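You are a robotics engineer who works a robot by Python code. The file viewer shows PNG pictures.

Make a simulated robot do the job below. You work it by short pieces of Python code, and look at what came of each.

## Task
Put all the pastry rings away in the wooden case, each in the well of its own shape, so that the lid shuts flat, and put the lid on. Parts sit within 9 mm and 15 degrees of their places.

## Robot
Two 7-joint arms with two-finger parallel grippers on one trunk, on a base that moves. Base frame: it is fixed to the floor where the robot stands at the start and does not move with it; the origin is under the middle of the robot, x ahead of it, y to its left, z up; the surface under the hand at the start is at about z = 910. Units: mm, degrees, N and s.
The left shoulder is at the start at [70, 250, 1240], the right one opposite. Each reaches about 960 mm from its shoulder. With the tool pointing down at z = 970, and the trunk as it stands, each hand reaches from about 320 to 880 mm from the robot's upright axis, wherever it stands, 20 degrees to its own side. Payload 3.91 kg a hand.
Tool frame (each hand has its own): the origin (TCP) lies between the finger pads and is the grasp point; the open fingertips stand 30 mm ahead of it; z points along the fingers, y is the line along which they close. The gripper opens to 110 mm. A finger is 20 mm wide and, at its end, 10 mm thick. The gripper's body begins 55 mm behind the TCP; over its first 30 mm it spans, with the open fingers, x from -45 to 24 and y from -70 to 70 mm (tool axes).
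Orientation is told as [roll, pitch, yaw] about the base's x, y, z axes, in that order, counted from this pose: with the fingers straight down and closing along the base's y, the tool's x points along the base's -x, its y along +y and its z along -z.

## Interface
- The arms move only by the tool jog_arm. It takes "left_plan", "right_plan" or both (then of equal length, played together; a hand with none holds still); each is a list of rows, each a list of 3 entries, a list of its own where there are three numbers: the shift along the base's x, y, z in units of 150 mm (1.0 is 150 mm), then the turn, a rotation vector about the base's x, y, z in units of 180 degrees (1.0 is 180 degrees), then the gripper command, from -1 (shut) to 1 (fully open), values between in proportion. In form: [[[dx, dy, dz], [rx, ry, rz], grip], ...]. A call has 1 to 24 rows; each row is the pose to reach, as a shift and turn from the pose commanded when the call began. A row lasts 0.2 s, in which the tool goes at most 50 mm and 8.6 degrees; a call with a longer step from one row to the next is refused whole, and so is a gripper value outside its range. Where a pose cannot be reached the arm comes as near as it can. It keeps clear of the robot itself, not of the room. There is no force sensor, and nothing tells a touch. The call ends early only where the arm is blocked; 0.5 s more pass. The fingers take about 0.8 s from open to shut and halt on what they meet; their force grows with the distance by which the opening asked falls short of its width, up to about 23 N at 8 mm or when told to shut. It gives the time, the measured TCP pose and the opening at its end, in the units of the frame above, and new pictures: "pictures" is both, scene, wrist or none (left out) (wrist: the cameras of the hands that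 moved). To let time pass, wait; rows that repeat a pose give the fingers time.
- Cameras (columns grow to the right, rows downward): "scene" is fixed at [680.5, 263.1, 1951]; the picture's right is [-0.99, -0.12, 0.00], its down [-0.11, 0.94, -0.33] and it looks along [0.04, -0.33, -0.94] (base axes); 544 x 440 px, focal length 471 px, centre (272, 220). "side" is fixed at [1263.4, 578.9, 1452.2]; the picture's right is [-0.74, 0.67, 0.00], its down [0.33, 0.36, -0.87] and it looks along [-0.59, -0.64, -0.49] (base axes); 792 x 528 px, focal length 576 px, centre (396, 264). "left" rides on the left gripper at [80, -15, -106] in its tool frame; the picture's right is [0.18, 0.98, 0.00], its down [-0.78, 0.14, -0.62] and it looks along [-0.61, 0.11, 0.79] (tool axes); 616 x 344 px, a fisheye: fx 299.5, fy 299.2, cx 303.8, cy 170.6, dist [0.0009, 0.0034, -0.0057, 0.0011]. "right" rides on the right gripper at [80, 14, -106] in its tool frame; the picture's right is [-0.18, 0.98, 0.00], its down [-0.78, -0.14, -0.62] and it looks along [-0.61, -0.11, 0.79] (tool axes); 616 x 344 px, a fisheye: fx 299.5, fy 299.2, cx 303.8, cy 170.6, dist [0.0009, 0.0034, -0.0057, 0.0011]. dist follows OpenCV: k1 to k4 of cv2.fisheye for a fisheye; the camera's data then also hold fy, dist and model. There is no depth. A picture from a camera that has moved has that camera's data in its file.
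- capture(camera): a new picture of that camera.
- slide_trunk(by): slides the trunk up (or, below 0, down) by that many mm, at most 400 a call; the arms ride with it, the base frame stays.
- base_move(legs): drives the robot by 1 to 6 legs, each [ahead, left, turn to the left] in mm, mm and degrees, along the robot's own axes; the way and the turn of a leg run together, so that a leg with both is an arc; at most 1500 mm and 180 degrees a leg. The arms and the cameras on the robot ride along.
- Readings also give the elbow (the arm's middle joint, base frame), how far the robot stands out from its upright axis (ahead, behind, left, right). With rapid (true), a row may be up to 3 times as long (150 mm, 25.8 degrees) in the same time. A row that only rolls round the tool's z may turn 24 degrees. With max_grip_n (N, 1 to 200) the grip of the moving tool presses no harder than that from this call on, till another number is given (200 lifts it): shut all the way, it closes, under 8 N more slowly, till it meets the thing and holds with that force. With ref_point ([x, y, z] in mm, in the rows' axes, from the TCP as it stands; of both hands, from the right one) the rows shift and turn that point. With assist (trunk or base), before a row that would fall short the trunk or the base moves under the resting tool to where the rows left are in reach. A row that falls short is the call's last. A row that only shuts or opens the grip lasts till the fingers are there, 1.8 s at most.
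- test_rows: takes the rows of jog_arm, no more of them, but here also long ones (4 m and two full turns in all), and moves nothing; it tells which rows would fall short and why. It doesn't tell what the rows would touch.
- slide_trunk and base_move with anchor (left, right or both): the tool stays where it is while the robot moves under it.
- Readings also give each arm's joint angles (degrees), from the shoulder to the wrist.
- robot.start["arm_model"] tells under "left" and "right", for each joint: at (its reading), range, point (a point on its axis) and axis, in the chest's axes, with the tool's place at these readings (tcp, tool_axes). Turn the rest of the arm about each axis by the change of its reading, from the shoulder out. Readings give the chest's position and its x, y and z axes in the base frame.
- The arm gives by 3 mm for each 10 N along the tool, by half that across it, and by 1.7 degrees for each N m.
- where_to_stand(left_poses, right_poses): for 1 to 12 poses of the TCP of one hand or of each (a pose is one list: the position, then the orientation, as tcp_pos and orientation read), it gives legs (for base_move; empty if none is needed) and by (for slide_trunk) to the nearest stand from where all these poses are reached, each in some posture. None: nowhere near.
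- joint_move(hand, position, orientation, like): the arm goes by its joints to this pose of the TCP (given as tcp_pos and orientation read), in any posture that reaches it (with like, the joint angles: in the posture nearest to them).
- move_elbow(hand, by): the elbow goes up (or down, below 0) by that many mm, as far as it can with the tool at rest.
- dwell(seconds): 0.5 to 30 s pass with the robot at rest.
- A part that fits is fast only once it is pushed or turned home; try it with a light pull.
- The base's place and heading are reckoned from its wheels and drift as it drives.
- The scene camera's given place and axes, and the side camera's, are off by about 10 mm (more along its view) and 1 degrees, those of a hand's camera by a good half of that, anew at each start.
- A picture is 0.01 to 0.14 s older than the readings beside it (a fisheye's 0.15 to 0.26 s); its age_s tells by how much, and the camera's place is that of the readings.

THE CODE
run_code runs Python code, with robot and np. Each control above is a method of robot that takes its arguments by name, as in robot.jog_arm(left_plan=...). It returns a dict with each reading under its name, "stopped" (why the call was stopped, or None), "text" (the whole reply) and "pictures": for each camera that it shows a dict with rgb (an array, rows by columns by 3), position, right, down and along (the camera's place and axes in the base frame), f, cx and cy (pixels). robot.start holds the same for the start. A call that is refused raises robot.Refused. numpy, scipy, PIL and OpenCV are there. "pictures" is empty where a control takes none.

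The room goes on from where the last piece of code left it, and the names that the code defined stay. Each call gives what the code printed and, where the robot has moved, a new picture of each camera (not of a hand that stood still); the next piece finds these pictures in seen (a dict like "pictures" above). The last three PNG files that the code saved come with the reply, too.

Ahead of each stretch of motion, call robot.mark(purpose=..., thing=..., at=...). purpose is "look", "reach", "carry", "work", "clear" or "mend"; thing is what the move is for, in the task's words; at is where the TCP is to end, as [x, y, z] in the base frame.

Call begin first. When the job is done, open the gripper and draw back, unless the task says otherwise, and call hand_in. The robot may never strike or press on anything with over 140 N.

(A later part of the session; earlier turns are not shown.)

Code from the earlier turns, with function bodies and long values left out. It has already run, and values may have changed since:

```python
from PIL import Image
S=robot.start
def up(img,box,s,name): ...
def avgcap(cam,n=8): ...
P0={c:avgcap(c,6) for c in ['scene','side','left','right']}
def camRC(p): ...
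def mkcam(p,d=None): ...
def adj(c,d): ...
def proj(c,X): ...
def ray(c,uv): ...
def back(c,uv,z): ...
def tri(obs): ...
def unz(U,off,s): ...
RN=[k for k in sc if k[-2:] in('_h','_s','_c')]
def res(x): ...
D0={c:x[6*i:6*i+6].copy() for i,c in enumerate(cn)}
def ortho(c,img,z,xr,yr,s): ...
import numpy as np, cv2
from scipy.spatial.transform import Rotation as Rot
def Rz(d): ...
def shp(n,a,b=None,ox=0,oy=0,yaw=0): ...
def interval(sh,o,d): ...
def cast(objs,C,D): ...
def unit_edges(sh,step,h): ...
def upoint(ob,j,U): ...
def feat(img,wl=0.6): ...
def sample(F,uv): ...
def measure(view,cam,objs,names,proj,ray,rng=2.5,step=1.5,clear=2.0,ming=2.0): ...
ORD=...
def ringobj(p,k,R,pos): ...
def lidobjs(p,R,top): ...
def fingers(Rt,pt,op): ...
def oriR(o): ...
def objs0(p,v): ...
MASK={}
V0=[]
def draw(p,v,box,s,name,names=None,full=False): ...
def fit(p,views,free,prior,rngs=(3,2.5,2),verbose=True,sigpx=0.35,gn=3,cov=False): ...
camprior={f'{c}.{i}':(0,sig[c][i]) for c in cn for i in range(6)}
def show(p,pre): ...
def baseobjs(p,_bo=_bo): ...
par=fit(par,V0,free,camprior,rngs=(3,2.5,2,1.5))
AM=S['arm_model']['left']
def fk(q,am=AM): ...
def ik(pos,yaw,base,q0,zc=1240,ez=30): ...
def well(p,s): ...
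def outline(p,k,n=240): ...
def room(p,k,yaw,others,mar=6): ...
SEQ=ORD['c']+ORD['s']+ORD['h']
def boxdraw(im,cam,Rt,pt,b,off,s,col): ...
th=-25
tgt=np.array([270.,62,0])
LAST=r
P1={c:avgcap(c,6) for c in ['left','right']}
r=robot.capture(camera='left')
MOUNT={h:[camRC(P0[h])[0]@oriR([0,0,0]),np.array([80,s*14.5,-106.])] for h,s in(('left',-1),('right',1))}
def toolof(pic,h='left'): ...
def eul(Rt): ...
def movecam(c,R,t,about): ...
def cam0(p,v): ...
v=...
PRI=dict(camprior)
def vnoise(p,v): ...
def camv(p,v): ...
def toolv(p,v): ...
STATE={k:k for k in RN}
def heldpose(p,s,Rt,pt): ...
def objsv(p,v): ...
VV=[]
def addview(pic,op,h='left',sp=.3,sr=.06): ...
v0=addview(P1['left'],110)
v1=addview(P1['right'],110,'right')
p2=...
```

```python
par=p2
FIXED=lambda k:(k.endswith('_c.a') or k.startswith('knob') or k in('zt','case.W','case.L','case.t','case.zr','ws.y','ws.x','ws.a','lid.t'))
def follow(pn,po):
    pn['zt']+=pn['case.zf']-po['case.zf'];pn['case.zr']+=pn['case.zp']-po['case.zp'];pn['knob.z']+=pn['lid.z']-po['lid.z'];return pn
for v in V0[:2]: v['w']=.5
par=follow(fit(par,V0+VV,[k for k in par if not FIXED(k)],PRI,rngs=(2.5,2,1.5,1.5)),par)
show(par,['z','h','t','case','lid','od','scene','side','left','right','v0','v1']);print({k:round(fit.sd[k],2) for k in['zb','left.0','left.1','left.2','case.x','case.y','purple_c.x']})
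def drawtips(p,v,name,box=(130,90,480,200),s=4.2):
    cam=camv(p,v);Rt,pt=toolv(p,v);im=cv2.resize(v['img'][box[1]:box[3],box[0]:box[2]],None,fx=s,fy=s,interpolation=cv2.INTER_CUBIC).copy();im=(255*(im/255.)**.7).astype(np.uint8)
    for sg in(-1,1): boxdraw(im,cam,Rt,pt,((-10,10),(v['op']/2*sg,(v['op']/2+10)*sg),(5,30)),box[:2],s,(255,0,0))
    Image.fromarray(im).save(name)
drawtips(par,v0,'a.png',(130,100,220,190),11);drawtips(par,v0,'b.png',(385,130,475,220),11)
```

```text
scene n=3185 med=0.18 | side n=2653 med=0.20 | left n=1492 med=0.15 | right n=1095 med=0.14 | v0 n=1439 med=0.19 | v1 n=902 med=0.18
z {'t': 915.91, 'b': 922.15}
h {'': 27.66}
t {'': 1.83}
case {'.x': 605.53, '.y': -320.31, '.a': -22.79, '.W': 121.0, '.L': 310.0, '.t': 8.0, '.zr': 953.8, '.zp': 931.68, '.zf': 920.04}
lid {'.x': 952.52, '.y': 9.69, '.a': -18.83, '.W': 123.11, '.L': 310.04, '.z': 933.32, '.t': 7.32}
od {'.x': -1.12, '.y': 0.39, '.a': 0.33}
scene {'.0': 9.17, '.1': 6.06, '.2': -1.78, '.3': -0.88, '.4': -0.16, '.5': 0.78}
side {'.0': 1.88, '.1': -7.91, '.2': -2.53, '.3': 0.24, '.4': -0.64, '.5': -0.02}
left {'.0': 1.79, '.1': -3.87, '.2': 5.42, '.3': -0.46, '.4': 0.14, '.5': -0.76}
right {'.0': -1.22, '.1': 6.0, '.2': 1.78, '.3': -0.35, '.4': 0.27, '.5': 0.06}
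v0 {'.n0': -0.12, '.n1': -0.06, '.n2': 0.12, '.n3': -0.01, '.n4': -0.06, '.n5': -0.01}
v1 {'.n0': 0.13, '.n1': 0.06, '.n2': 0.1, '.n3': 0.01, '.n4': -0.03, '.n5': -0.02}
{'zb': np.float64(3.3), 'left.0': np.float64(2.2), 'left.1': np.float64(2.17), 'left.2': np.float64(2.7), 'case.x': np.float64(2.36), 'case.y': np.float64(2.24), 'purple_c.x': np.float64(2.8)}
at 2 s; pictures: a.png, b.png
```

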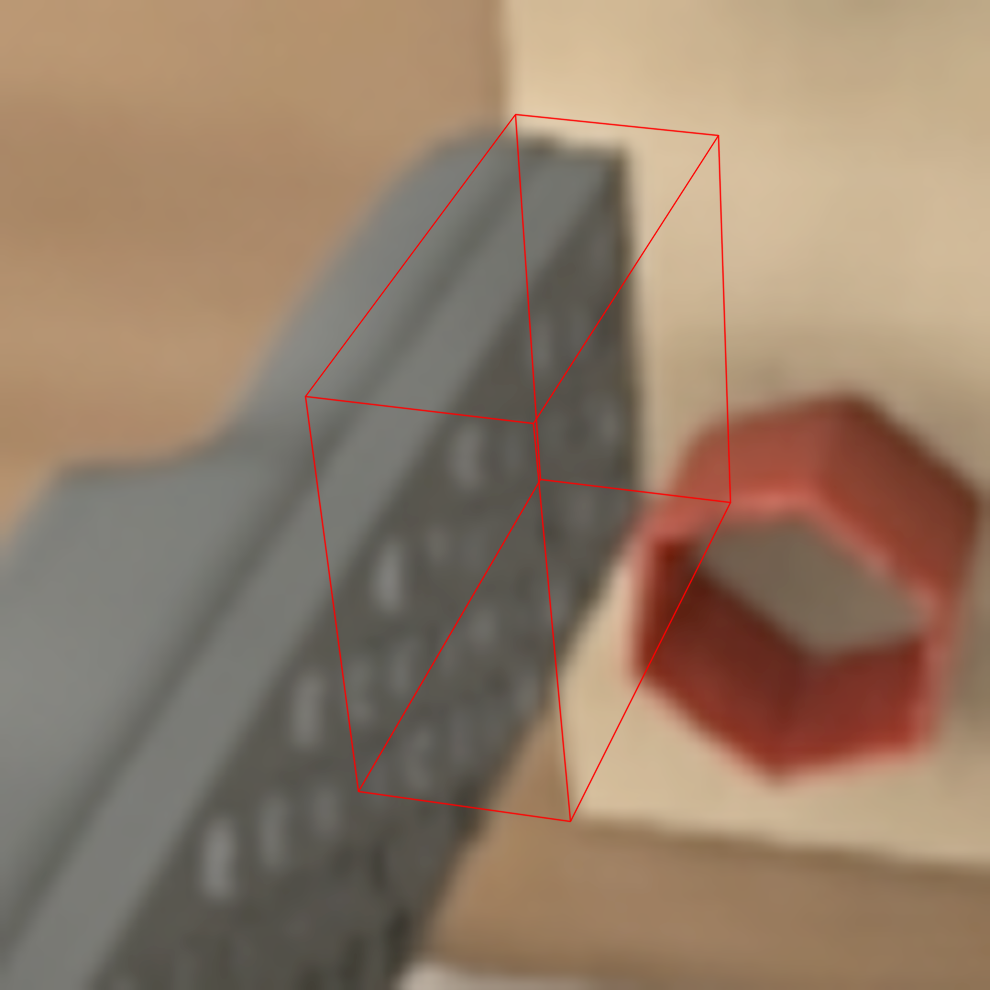

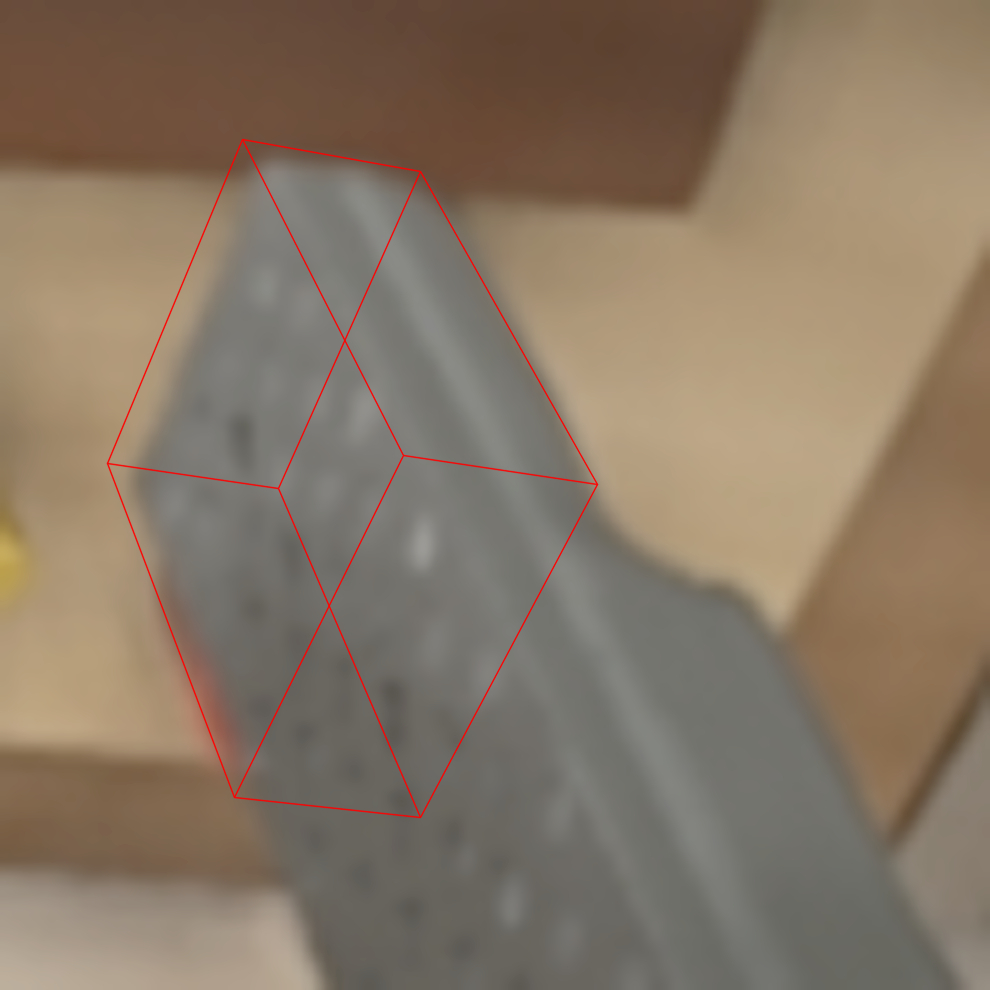

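```python
class Spy(dict):
    def __getitem__(s,k): s.used.add(k); return dict.__getitem__(s,k)
EXTRA=[]
def rv(p,v,m):
    if not m: return np.zeros(0)
    o=v['objs'](p,v);cam=v['camf'](p,v)
    X=np.vstack([upoint(o[e['k']],e['j'],e['U']) for e in m])
    return ((proj(cam,X)-v['_uv'])*v['_n']).sum(1)
def fit(p,views,free,prior,rngs=(3,2.5,2),verbose=True,sigpx=0.35,gn=3,extra=None):
    p=dict(p);free=list(free);extra=EXTRA if extra is None else extra;Js={}
    for ir,rng in enumerate(rngs):
        M=[];dep=[]
        for v in views:
            o=v['objs'](p,v);names=v.get('names') or [k for k in o if not o[k].get('block')]
            m=measure(v,v['camf'](p,v),o,names,proj,ray,rng=rng,step=v.get('step',2.0),clear=v.get('clear',1.6));M.append(m);v['_M']=m
            used=set()
            if m:
                v['_uv']=np.vstack([e['uv'] for e in m]);v['_n']=np.vstack([e['n'] for e in m]);v['_w']=np.concatenate([e['w']*v.get('ow',{}).get(e['k'],1) for e in m])*v.get('w',1)
                q=Spy(p);q.used=set();rv(q,v,m);seen_={e['k'] for e in m}
                used={k for k in q.used if k.split('.')[0].split('@')[0] not in RN or k.split('.')[0].split('@')[0] in seen_}
            dep.append(used)
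        for it in range(gn):
            H=np.zeros((len(free),)*2);g=np.zeros(len(free))
            for v,m,dp in zip(views,M,dep):
                if not m: continue
                r=rv(p,v,m);ii=[i for i,k in enumerate(free) if k in dp]
                if it==0:
                    J=np.zeros((len(r),len(ii)))
                    for a,i in enumerate(ii):
                        k=free[i];o_=p[k];p[k]=o_+.01;J[:,a]=(rv(p,v,m)-r)/.01;p[k]=o_
                    v['_J']=J
                J=v['_J'];c=max(.4,rng/3 if rng>2.6 else .4)
                w=v['_w']/(1+(r/c)**2)/sigpx**2/4
                H[np.ix_(ii,ii)]+=J.T@(J*w[:,None]);g[ii]+=J.T@(w*r);v['_r']=r
            for f in extra:
                q=Spy(p);q.used=set();r=f(q);ii=[i for i,k in enumerate(free) if k in q.used];J=np.zeros((len(r),len(ii)))
                for a,i in enumerate(ii):
                    k=free[i];o_=p[k];p[k]=o_+.01;J[:,a]=(f(p)-r)/.01;p[k]=o_
                H[np.ix_(ii,ii)]+=J.T@J;g[ii]+=J.T@r
            for i,k in enumerate(free):
                mu,s=prior.get(k,(p[k],20));H[i,i]+=1/s**2;g[i]+=(p[k]-mu)/s**2
            dx=-np.linalg.solve(H,g)
            for i,k in enumerate(free): p[k]+=dx[i]
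    if verbose: print(' | '.join(f"{v.get('id',v['c'])} n={len(v['_r'])} med={np.median(abs(v['_r'])):.2f}" for v in views if v['_M']))
    fit.sd=dict(zip(free,np.sqrt(np.diag(np.linalg.inv(H)))))
    return p
def tipcon(v,pts,s=.5):
    def f(p):
        cam=adj(v['cam'],[p[f"{v['c']}.{i}"] for i in range(6)]);Rt,pt=v['tool']
        return np.concatenate([(proj(cam,pt+Rt@[sx*p['pad.w']/2,sy*(v['op']/2+p['pad.o']),30])-uv)/s for sx,sy,uv in pts])
    return f
par.update({'pad.w':20,'pad.o':0});PRI.update({'pad.w':(20,1),'pad.o':(0,.4)})
EXTRA.append(tipcon(v0,[(1,-1,unz((626,148),(130,100),11)),(-1,-1,unz((641,510),(130,100),11)),(1,1,unz((264,160),(385,130),11)),(-1,1,unz((133,480),(385,130),11))]))
for i in range(3): PRI[f'left.{i}']=(0,6);PRI[f'right.{i}']=(0,6)
par=follow(fit(par,V0+VV,[k for k in par if not FIXED(k)],PRI,rngs=(1.5,1.5)),par)
show(par,['z','h','t','case','lid','od','scene','side','left','right','v0','v1','pad','purple_c']);print({k:round(fit.sd[k],2) for k in['zb','left.0','left.1','left.2','case.x','case.y','purple_c.x']},EXTRA[0](par)*.5)
drawtips(par,v0,'a.png');drawtips(par,v1,'b.png',(130,70,480,200))
```

```text
scene n=2176 med=0.19 | side n=1763 med=0.21 | left n=821 med=0.15 | right n=792 med=0.14 | v0 n=875 med=0.16 | v1 n=586 med=0.14
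z {'t': 913.5, 'b': 913.87}
h {'': 28.84}
t {'': 2.14}
case {'.x': 607.93, '.y': -320.09, '.a': -22.88, '.W': 121.0, '.L': 310.0, '.t': 8.0, '.zr': 946.93, '.zp': 924.81, '.zf': 917.63}
lid {'.x': 956.35, '.y': 10.18, '.a': -18.92, '.W': 123.36, '.L': 310.54, '.z': 926.34, '.t': 7.32}
od {'.x': -1.11, '.y': 0.1, '.a': 0.25}
scene {'.0': 3.07, '.1': 4.69, '.2': 1.36, '.3': -0.65, '.4': -0.3, '.5': 0.84}
side {'.0': -0.64, '.1': -0.71, '.2': -4.57, '.3': 0.26, '.4': -0.71, '.5': 0.05}
left {'.0': 3.41, '.1': -5.21, '.2': 12.38, '.3': -0.43, '.4': 0.2, '.5': -0.79}
right {'.0': 0.22, '.1': 4.43, '.2': 7.82, '.3': -0.36, '.4': 0.31, '.5': 0.05}
v0 {'.n0': -0.01, '.n1': 0.03, '.n2': 0.0, '.n3': 0.01, '.n4': -0.03, '.n5': -0.02}
v1 {'.n0': 0.01, '.n1': -0.03, '.n2': 0.08, '.n3': -0.02, '.n4': -0.03, '.n5': 0.01}
pad {'.w': 19.0, '.o': 0.28}
purple_c {'.x': 1015.97, '.y': 204.21, '.a': 0.0, '.d': 26.2}
{'zb': np.float64(2.42), 'left.0': np.float64(0.28), 'left.1': np.float64(0.23), 'left.2': np.float64(1.03), 'case.x': np.float64(1.38), 'case.y': np.float64(1.93), 'purple_c.x': np.float64(1.71)} [-0.09505658 -0.1467127   0.25855761 -0.07541578  0.08847629  0.0724891
 -0.25023117  0.15464047]
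at 2 s; pictures: a.png, b.png
```

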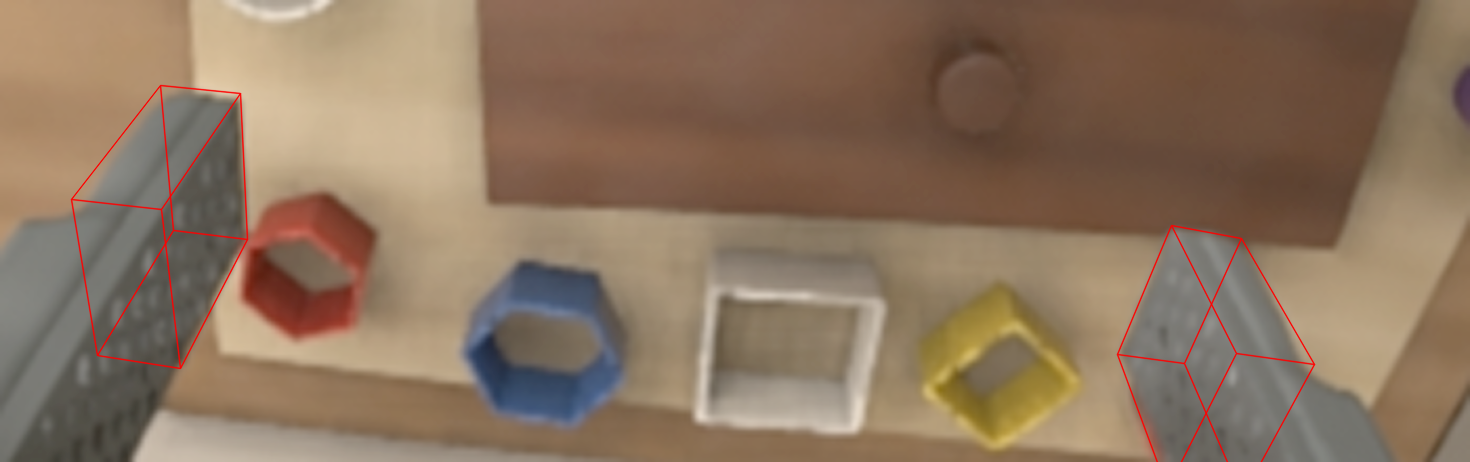

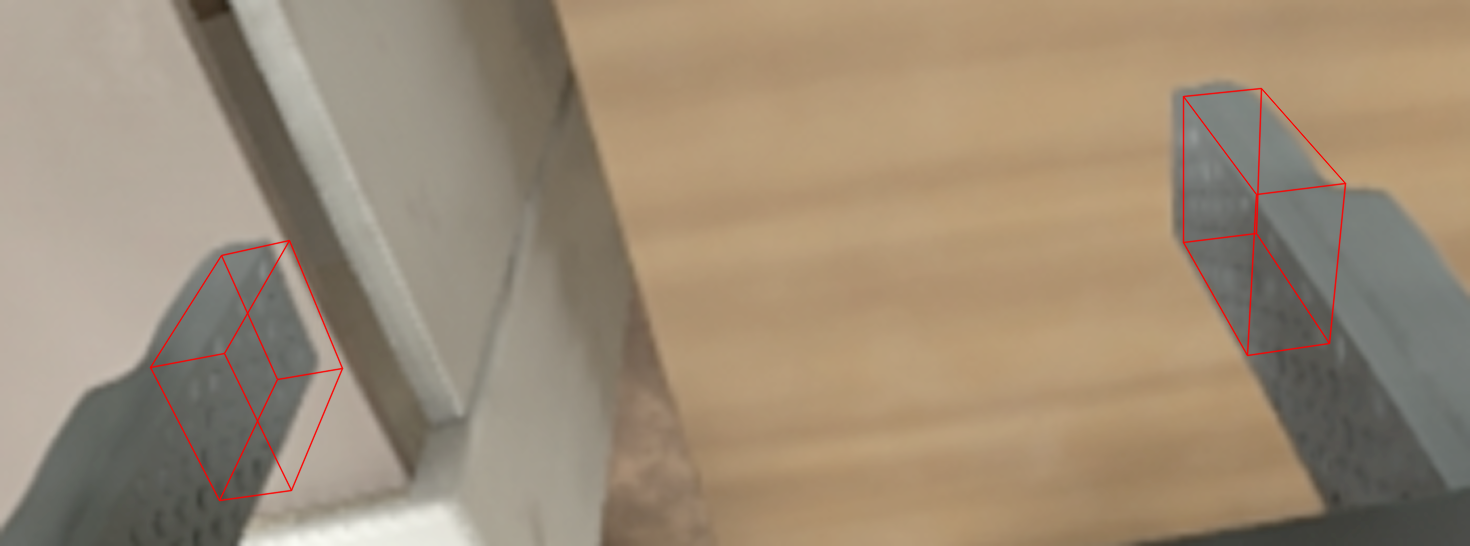

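```python
def baseobjs(p):
    o={}
    R=Rz(p['case.a']);c=np.array([p['case.x'],p['case.y'],0]);W,L,t=p['case.W']/2,p['case.L']/2,p['case.t'];ez=np.array([0,0,1.]);zt=p['case.zf']-p['case.b'];zr=p['case.zp']+p['case.r']
    o['case']=dict(R=R,p=c+ez*zt,h=zr-zt,sh=[shp(4,W,L),shp(4,W-t,L-t)])
    o['plate']=dict(R=R,p=c+ez*p['case.zf'],h=p['case.zp']-p['case.zf'],crease=True,sh=[shp(4,W-t+.01,L-t+.01),shp(0,p['wc.d']/2,None,p['wc.x'],p['wc.y']),shp(4,p['ws.d']/2,None,p['ws.x'],p['ws.y'],p['ws.a']),shp(6,p['wh.d']/2,None,p['wh.x'],p['wh.y'],p['wh.a'])])
    o['floor']=dict(R=R,p=c+ez*zt,h=p['case.b'],sh=[shp(4,W-t,L-t)])
    o['brd']=dict(R=Rz(p['brd.a']),p=np.array([p['brd.x'],p['brd.y'],p['zb']-6]),h=6,toponly=True,sh=[shp(4,p['brd.W']/2,p['brd.L']/2)])
    return o
def lidobjs(p,R,top):
    return {'lid':dict(R=R,p=top-R[:,2]*p['lid.t'],h=p['lid.t'],sh=[shp(4,p['lid.W']/2,p['lid.L']/2)]),
            'knob':dict(R=R,p=top+R[:,2]*(p['knob.h']-p['knob.t']),h=p['knob.t'],sh=[shp(0,p['knob.d']/2)])}
for k in('zt','case.zr','knob.z'): par.pop(k)
par.update({'case.b':5,'case.r':22,'knob.h':24.5,'case.zf':913.1,'zb':915,'h':27.7,'t':1.9,'lid.t':6})
FIXED=lambda k:(k.endswith('_c.a') or k.startswith('knob') or k in('case.b','case.W','case.L','case.t','case.r','ws.y','ws.x','ws.a','lid.t'))
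EXTRA.append(tipcon(v1,[(1,-1,unz((268,240),(130,70),4.2)),(-1,-1,unz((319,358),(130,70),4.2)),(1,1,unz((1172,90),(130,70),4.2)),(-1,1,unz((1173,232),(130,70),4.2))],.8))
par=fit(par,V0+VV,[k for k in par if not FIXED(k)],PRI,rngs=(2.5,2,1.5,1.5))
show(par,['z','h','t','case','lid','od','scene','side','left','right','v0','v1','pad','purple_c']);print({k:round(fit.sd[k],2) for k in['zb','left.0','left.1','left.2','case.x','case.y','purple_c.x']},EXTRA[0](par)*.5,EXTRA[1](par)*.8)
print([round(par[k+'.d'],1) for k in SEQ])
```

```text
scene n=3176 med=0.17 | side n=2652 med=0.20 | left n=1462 med=0.15 | right n=1018 med=0.14 | v0 n=1447 med=0.19 | v1 n=906 med=0.18
z {'b': 916.74}
h {'': 27.56}
t {'': 1.86}
case {'.x': 610.06, '.y': -319.64, '.a': -22.7, '.W': 121.0, '.L': 310.0, '.t': 8.0, '.zp': 926.12, '.zf': 914.5, '.b': 5.0, '.r': 22.0}
lid {'.x': 955.81, '.y': 10.35, '.a': -18.74, '.W': 123.19, '.L': 309.78, '.z': 927.5, '.t': 6.0}
od {'.x': -0.34, '.y': -2.07, '.a': 0.34}
scene {'.0': 6.59, '.1': 9.36, '.2': 4.72, '.3': -0.84, '.4': -0.11, '.5': 0.87}
side {'.0': 2.43, '.1': -1.34, '.2': -1.4, '.3': 0.26, '.4': -0.58, '.5': 0.03}
left {'.0': 3.14, '.1': -5.27, '.2': 12.49, '.3': -0.41, '.4': 0.1, '.5': -0.69}
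right {'.0': 2.15, '.1': 5.11, '.2': 9.28, '.3': -0.38, '.4': 0.18, '.5': 0.12}
v0 {'.n0': -0.07, '.n1': -0.04, '.n2': 0.13, '.n3': -0.0, '.n4': -0.06, '.n5': -0.0}
v1 {'.n0': 0.07, '.n1': 0.05, '.n2': 0.07, '.n3': -0.0, '.n4': -0.04, '.n5': -0.02}
pad {'.w': 18.94, '.o': 0.27}
purple_c {'.x': 1014.65, '.y': 203.6, '.a': 0.0, '.d': 26.04}
{'zb': np.float64(1.09), 'left.0': np.float64(0.21), 'left.1': np.float64(0.21), 'left.2': np.float64(1.03), 'case.x': np.float64(0.58), 'case.y': np.float64(0.51), 'purple_c.x': np.float64(0.91)} [-0.0670027  -0.36101618  0.19272809 -0.3471612   0.13628778  0.31918108
 -0.25345166  0.28312673] [ 0.13192194 -0.49841901  0.13312203  0.49566211 -0.00893384  0.39052773
 -0.17990163 -0.0713942 ]
[np.float64(26.0), np.float64(33.8), np.float64(41.6), np.float64(51.4), np.float64(58.5), np.float64(66.3), np.float64(74.1), np.float64(25.9), np.float64(33.9), np.float64(42.8), np.float64(50.2), np.float64(59.2), np.float64(66.6), np.float64(35.5), np.float64(42.0), np.float64(50.3), np.float64(58.7), np.float64(66.3)]
at 2 s; pictures: none, as the robot has not moved
```

```python
for s_,ks in ORD.items():
    for i,k in enumerate(ks): PRI[k+'.d']=(25.8+8.1*(i+(s_=='h')),.15);par[k+'.d']=PRI[k+'.d'][0]
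NOW={'left':toolof(P1['left']),'right':toolof(P1['right'],'right'),'op':110.}
def G(op): return float(np.clip(op/55-1,-1,1))
def rows_of(poses,h='left'):
    R0,p0=NOW[h]
    return [[((np.array(p)-p0)/150).tolist(),(Rot.from_matrix(R@R0.T).as_rotvec()/np.pi).tolist(),G(op)] for p,R,op in poses]
def slerp(R0,R1,s): return Rot.from_rotvec(Rot.from_matrix(R1@R0.T).as_rotvec()*s).as_matrix()@R0
def arch(p0,R0,p1,R1,zc,op0,op1=None,zfree=None,vmax=44,down=10):
    # up out of the clutter, over, and down again, as one rounded and evenly timed path
    p0=np.array(p0,float);p1=np.array(p1,float);op1=op0 if op1 is None else op1
    zfree=p0[2] if zfree is None else zfree;zc=max(zc,zfree+12,p1[2]+down+6)
    a=np.r_[p0[:2],max(zfree,p0[2])];b=np.r_[p1[:2],p1[2]+down];t=np.linspace(0,1,400)[:,None]
    s=t*t*(3-2*t);base=a+(b-a)*s;bump=max(0,zc-(a[2]+b[2])/2);mid=base+np.c_[0*t,0*t,bump*np.sin(np.pi*t)**.9]
    P=np.vstack([np.linspace(p0,a,30),mid,np.linspace(b,p1,30)]);sR=np.r_[np.zeros(30),s[:,0],np.ones(30)]
    ang=np.degrees(np.linalg.norm(Rot.from_matrix(R1@R0.T).as_rotvec()))
    ds=np.linalg.norm(np.diff(P,axis=0),axis=1);L=np.r_[0,np.cumsum(ds)]
    v=np.minimum(vmax,np.minimum(np.sqrt(2*13*(L+1.2)),np.sqrt(2*9*(L[-1]-L+.8))))
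    T=np.r_[0,np.cumsum(np.maximum(ds/v[1:],np.diff(sR)*ang/7.5)+1e-9)];n=int(np.ceil(T[-1]));out=[]
    for ti in np.arange(1,n+1)*T[-1]/n:
        p=np.array([np.interp(ti,T,P[:,j]) for j in range(3)]);f=np.interp(ti,T,sR)
        out.append((p,slerp(R0,R1,f),op1 if f>.04 else op0))
    return out
def line(p0,R0,p1,R1,n,op):
    p0=np.array(p0,float);p1=np.array(p1,float);t=np.arange(1,n+1)/n;s=t*t*(3-2*t)*.6+.4*t
    return [(p0+(p1-p0)*f,slerp(R0,R1,f),op) for f in s]
def YR(y): return oriR([0,0,y])
YAW={'purple_c':-5,'orange_c':-5,'green_c':15,'white_c':-5,'red_c':10,'yellow_c':7,'blue_c':-20,'green_s':-13,'blue_s':-30,'yellow_s':30,'purple_s':-22,'white_s':-22,'red_s':-13,'yellow_h':-4,'red_h':-32,'blue_h':1,'orange_h':-6,'green_h':-24}
for k in SEQ:
    pp=[([par[k+'.x'],par[k+'.y'],1020],YR(YAW[k]),50),([par[k+'.x'],par[k+'.y'],962],YR(YAW[k]),50),([par[k+'.x'],par[k+'.y'],1020],YR(YAW[k]),50),([*well(par,k[-1]),1020],YR(-23),50),([*well(par,k[-1]),960],YR(-23),50)]
    print(k,robot.test_rows(left_plan=rows_of(pp))['text'][:300],np.round(ik(pp[1][0],YAW[k],(271.6,56.3,-25.2),AM['at'])[0]))
```

```text
purple_c every row is in reach [ 100.   59. -118.   87.  -83.   71. -134.]
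orange_c every row is in reach [  98.   49. -116.  132. -100.   72.  -76.]
green_c every row is in reach [  95.   24. -111.  123.  -96.   72.  -41.]
white_c every row is in reach [  95.   15. -112.   82.  -82.   71.  -95.]
red_c every row is in reach [  97.   32. -124.   52.  -66.   70. -131.]
yellow_c every row is in reach [ 101.   63. -119.  118.  -94.   72.  -94.]
blue_c every row is in reach [  96.   31. -111.  113.  -92.   72.  -94.]
green_s every row is in reach [ 104.   67. -123.  135. -101.   72. -100.]
blue_s every row is in reach [  95.   19. -110.  103.  -89.   71. -102.]
yellow_s every row is in reach [  96.   27. -121.   57.  -69.   70. -101.]
purple_s every row is in reach [  96.   36. -113.  128.  -98.   72.  -85.]
white_s every row is in reach [  96.   21. -120.   56.  -69.   70. -146.]
red_s every row is in reach [ 124.   81. -143.  124.  -96.   72. -126.]
yellow_h left hand would fall short: row 4, 5 (row 4: the arm would meet the other arm; short by 9.0 mm and 0.0 degrees; another posture of the arm reaches the last pose; with assist the robot looks for a place from which the rows are in reach) [ 108.   73. -127.  130.  -99.   72. -103.]
red_h left hand would fall short: row 4, 5 (row 4: the arm would meet the other arm; short by 19.0 mm and 0.0 degrees; another posture of the arm reaches the last pose; with assist the robot looks for a place from which the rows are in reach) [  96.    1. -125.   47.  -61.   70. -148.]
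blue_h left hand would fall short: row 4, 5 (row 4: the arm would meet the other arm; short by 13.0 mm and 1.0 degrees; another posture of the arm reaches the last pose; with assist the robot looks for a place from which the rows are in reach) [  96.    9. -126.   47.  -61.   70. -123.]
orange_h left hand would fall short: row 4, 5 (row 4: the arm would meet the other arm; short by 9.0 mm and 0.0 degrees; another posture of the arm reaches the last pose; with assist the robot looks for a place from which the rows are in reach) [ 105.   70. -122.  109.  -91.   71. -123.]
green_h left hand would fall short: row 4, 5 (row 4: the arm would meet the other arm; short by 7.0 mm and 0.0 degrees; another posture of the arm reaches the last pose; with assist the robot looks for a place from which the rows are in reach) [  98.   52. -115.  122.  -95.   72. -110.]
at 2 s; pictures: scene, side
```

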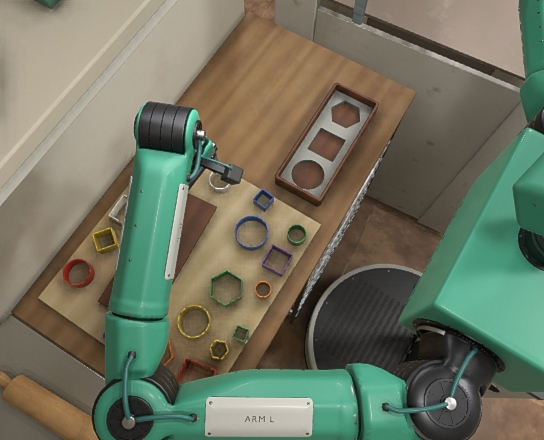

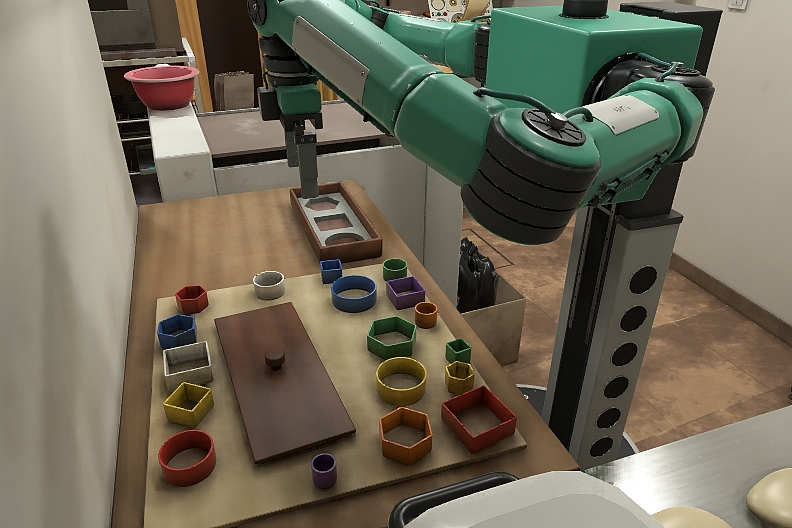

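```python
def snap(n=4,h='left'):
    ims=[]
    for i in range(n): p=robot.capture(camera=h)['pictures'][h];ims.append(p['rgb'].astype(np.float32))
    q=dict(p);q['flt']=np.mean(ims,0);q['rgb']=np.clip(q['flt'],0,255).astype(np.uint8);return q
LOG=[]
def run(poses,right=None,**kw):
    global LAST,PIC
    rows=rows_of(poses);assert len(rows)<=24,len(rows)
    a=dict(left_plan=rows,**kw)
    if right is not None: a['right_plan']=rows_of(right,'right')
    r=robot.jog_arm(**a);LAST=r;PIC=snap();NOW['left']=toolof(PIC);NOW['op']=r['left_opening'];Rt,pt=NOW['left']
    LOG.append((Rt,pt,r['left_tcp_pos'],r['left_orientation']))
    print('rows',len(rows),'t',r['time_s'],'stopped',r['stopped'],'| at',np.round(pt,1),'miss',np.round(pt-poses[-1][0],2),np.round(Rot.from_matrix(Rt@poses[-1][1].T).as_rotvec(degrees=True),2),'open',r['left_opening'],'elbow',r['left_elbow'],'q',r['left_joint angles'])
    return r
k='purple_c'
tgt=np.array([par[k+'.x'],par[k+'.y'],988]);R0,p0=NOW['left']
pl=arch(p0,R0,tgt,YR(YAW[k]),0,110,40,zfree=None,down=18)
# start in free air: no rise needed
t=np.linspace(0,1,13)[1:];s=t*t*(3-2*t);sh=np.clip(t/.85,0,1);sh=sh*sh*(3-2*sh)
pl=[(np.r_[p0[:2]+(tgt-p0)[:2]*a,p0[2]+(tgt[2]-p0[2])*b],slerp(R0,YR(YAW[k]),a),40) for a,b in zip(sh,s)]
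print(np.round(np.linalg.norm(np.diff([p0]+[p for p,_,_ in pl],axis=0),axis=1)))
Rr,pr=NOW['right'];pr_=line(pr,Rr,pr+[-140,-60,0],Rr,len(pl),110)
ext=[([*well(par,'h'),1040],YR(-23),40),([*well(par,'h'),960],YR(-23),40)]
print(robot.test_rows(left_plan=rows_of(pl+ext),right_plan=rows_of(pr_+pr_[-1:]*2,'right'))['text'])
```

```text
[ 9. 25. 36. 45. 49. 50. 48. 42. 32. 20. 11.  4.]
every row is in reach
at 2 s; pictures: scene, side
```

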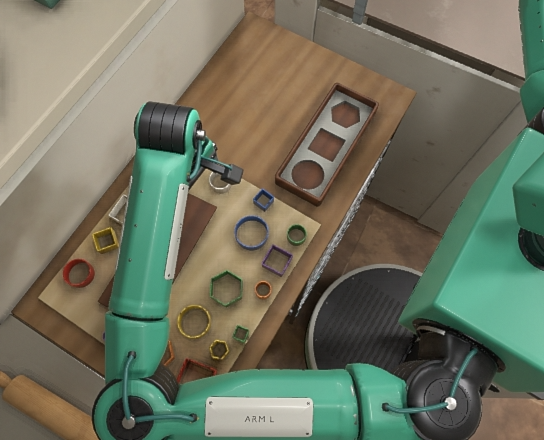

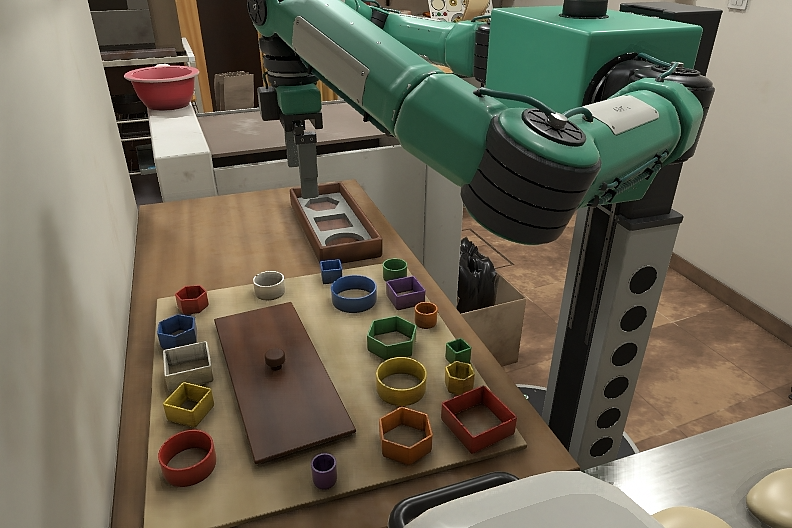

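```python
t=np.linspace(0,1,14)[1:];s=t*t*(3-2*t);sh=np.clip(t/.85,0,1);sh=sh*sh*(3-2*sh)
pl=[(np.r_[p0[:2]+(tgt-p0)[:2]*a,p0[2]+(tgt[2]-p0[2])*b],slerp(R0,YR(YAW[k]),a),40) for a,b in zip(sh,s)]
pr_=line(pr,Rr,pr+[-140,-60,0],Rr,len(pl),110)
robot.mark(purpose='reach',thing='purple round pastry ring',at=tgt.round().tolist())
run(pl,pr_)
v=addview(PIC,NOW['op']);draw(par,v,(100,0,500,260),3.5,'a.png');drawtips(par,v,'b.png',(220,100,380,190),9)
```

```text
rows 13 t 6.1 stopped None | at [1014.1  203.5  987.5] miss [-0.51 -0.09 -0.45] [ 0.05 -0.1  -0.04] open 40.3 elbow [763.8, 487.2, 1212.7] q [81.5, 63.0, -87.5, 89.5, -93.8, 84.7, -133.2]
at 6 s; pictures: scene, right, left, side, a.png, b.png
```

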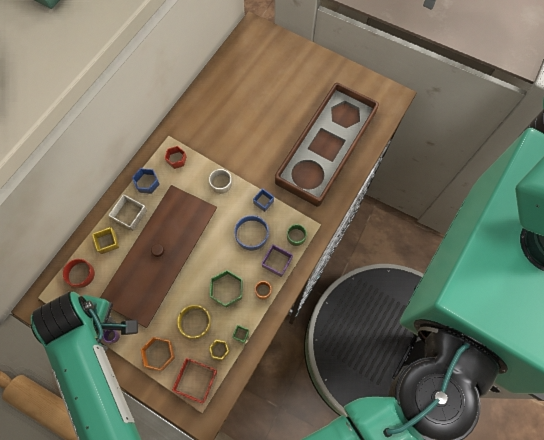

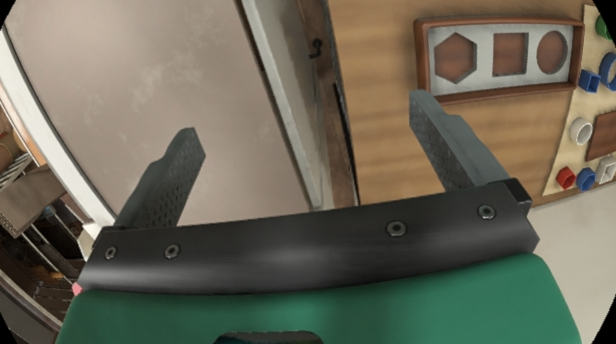

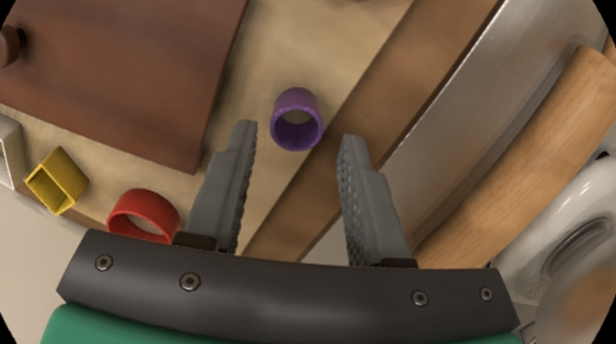

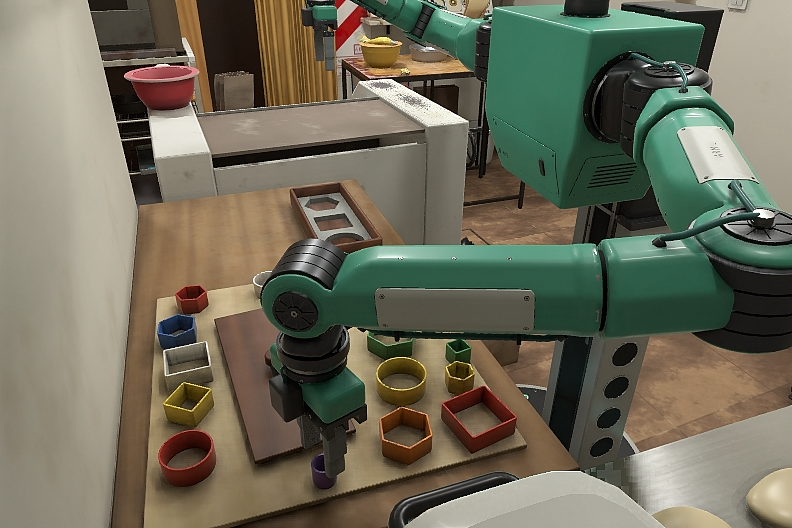

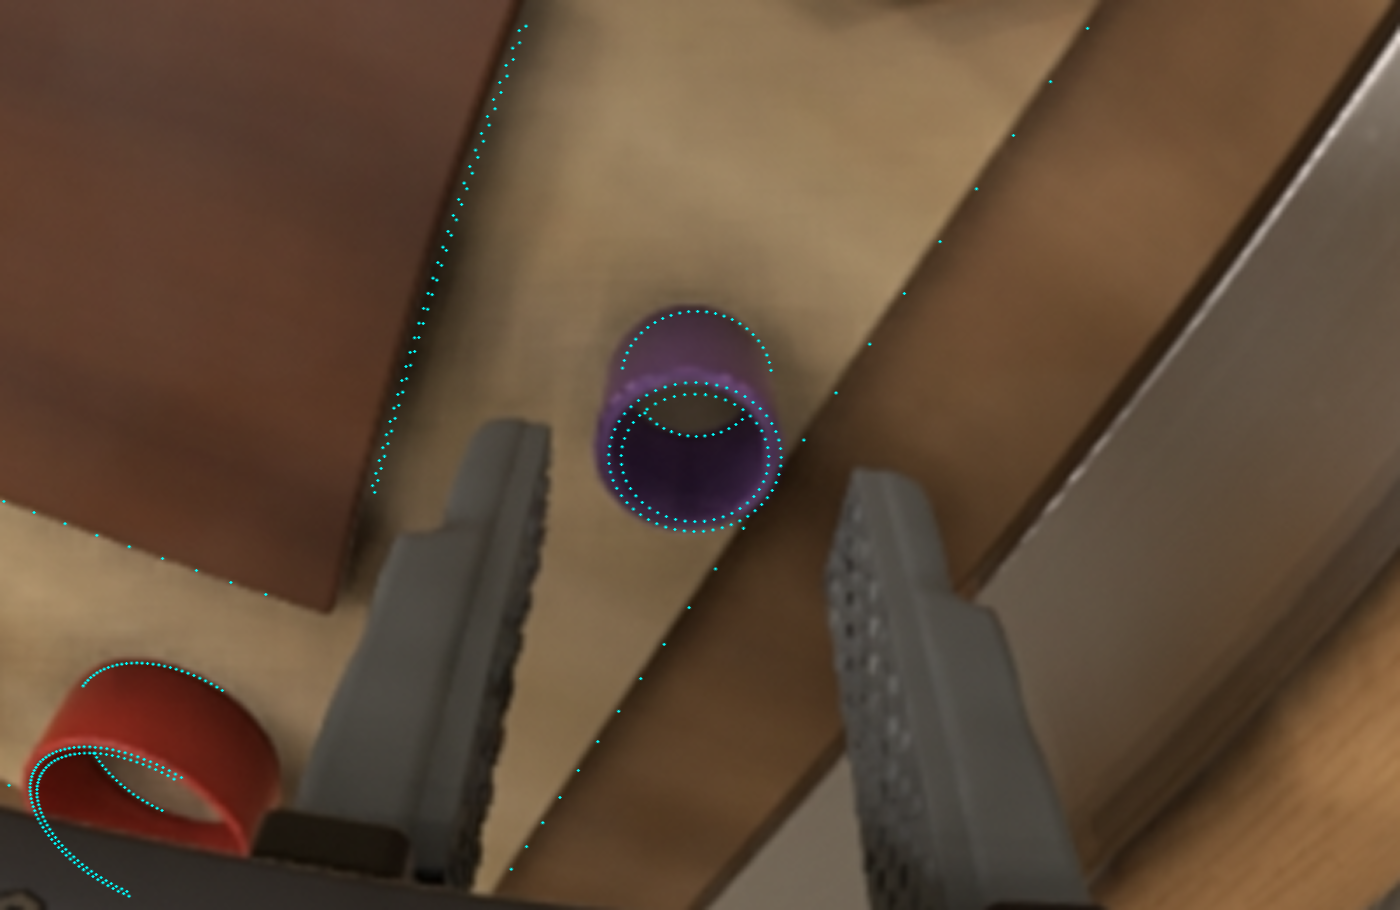

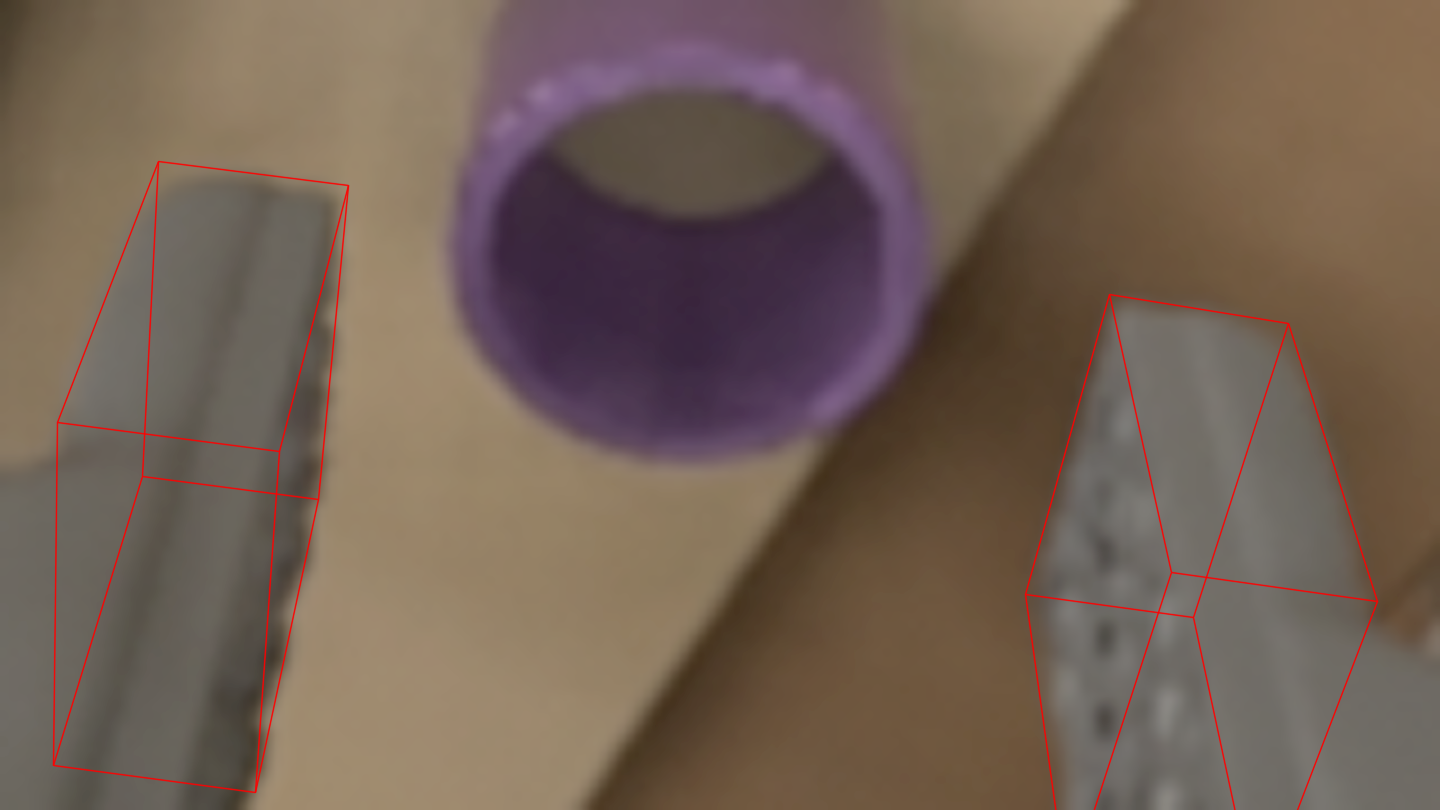

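```python
v2=v;PR=snap(6,'right');NOW['right']=toolof(PR,'right');v3=addview(PR,110,'right')
for k in RN: PRI[k+'.d']=(PRI[k+'.d'][0],3)
EXTRA.append(tipcon(v2,[(1,-1,unz((333,200),(220,100),9)),(1,1,unz((1113,303),(220,100),9)),(-1,1,unz((1040,600),(220,100),9))]))
def soften(vs,s=4,r=.3):
    P=dict(PRI)
    for v in vs:
        for j in range(6): P[f"{v['id']}.n{j}"]=(0,s if j<3 else r)
    return P
vn=lambda v:[f"{v['id']}.n{j}" for j in range(6)]
par=fit(par,[v2,v3],vn(v2)+vn(v3),soften([v2,v3]),rngs=(5,4,3),extra=[]);show(par,['v2','v3'])
par=fit(par,V0+VV,[k for k in par if not FIXED(k)],PRI,rngs=(3,2.5,2,1.5))
show(par,['z','h','t','case','lid','od','left','right','v0','v1','v2','v3','pad','purple_c','red_c','yellow_s']);print({k:round(fit.sd[k],2) for k in['zb','left.0','left.1','left.2','case.x','case.y','purple_c.x']})
print([round(float(par[k+'.d']),1) for k in SEQ])
def drawm(v,box,s,name,p=None):
    draw(p or par,v,box,s,name);im=np.array(Image.open(name))
    for u in (v['_uv']-box[:2]+.5)*s-.5: cv2.circle(im,(int(u[0]*16),int(u[1]*16)),14,(255,255,0),-1,cv2.LINE_AA,4)
    Image.fromarray(im).save(name)
drawm(v2,(250,75,345,165),11,'a.png');drawm(v2,(0,20,260,250),5,'b.png')
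```

```text
v2 n=359 med=0.49 | v3 n=1014 med=0.18
v2 {'.n0': 1.57, '.n1': 2.23, '.n2': -1.4, '.n3': -0.78, '.n4': 0.12, '.n5': -0.42}
v3 {'.n0': 4.24, '.n1': -2.0, '.n2': -3.48, '.n3': 0.43, '.n4': 0.04, '.n5': 0.16}
scene n=3122 med=0.18 | side n=2642 med=0.20 | left n=1451 med=0.14 | right n=1059 med=0.14 | v0 n=1444 med=0.20 | v1 n=910 med=0.19 | v2 n=327 med=0.24 | v3 n=1102 med=0.12
z {'b': 917.1}
h {'': 27.71}
t {'': 1.79}
case {'.x': 608.07, '.y': -318.58, '.a': -22.92, '.W': 121.0, '.L': 310.0, '.t': 8.0, '.zp': 926.48, '.zf': 914.73, '.b': 5.0, '.r': 22.0}
lid {'.x': 954.57, '.y': 9.85, '.a': -18.9, '.W': 123.08, '.L': 308.81, '.z': 928.12, '.t': 6.0}
od {'.x': -0.18, '.y': -0.2, '.a': 0.19}
left {'.0': 3.32, '.1': -5.21, '.2': 12.06, '.3': -0.47, '.4': 0.15, '.5': -0.74}
right {'.0': 2.14, '.1': 5.71, '.2': 8.31, '.3': -0.54, '.4': 0.22, '.5': 0.09}
v0 {'.n0': -0.34, '.n1': -0.13, '.n2': 0.05, '.n3': -0.02, '.n4': -0.02, '.n5': -0.07}
v1 {'.n0': -0.69, '.n1': 0.01, '.n2': 0.01, '.n3': 0.01, '.n4': -0.01, '.n5': -0.04}
v2 {'.n0': 0.16, '.n1': 0.14, '.n2': 0.17, '.n3': -0.03, '.n4': 0.0, '.n5': -0.01}
v3 {'.n0': 0.87, '.n1': -0.01, '.n2': 0.13, '.n3': -0.01, '.n4': -0.04, '.n5': 0.03}
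pad {'.w': 19.1, '.o': 0.55}
purple_c {'.x': 1013.8, '.y': 202.52, '.a': 0.0, '.d': 26.48}
red_c {'.x': 1118.13, '.y': 81.12, '.a': 0.0, '.d': 58.47}
yellow_s {'.x': 1078.7, '.y': 0.07, '.a': 30.54, '.d': 42.74}
{'zb': np.float64(0.72), 'left.0': np.float64(0.15), 'left.1': np.float64(0.16), 'left.2': np.float64(0.68), 'case.x': np.float64(0.41), 'case.y': np.float64(0.38), 'purple_c.x': np.float64(0.52)}
[26.5, 33.7, 41.4, 51.3, 58.5, 66.2, 74.0, 25.8, 33.7, 42.7, 50.1, 59.2, 66.5, 35.2, 41.8, 50.1, 58.6, 66.2]
at 6 s; pictures: a.png, b.png
```

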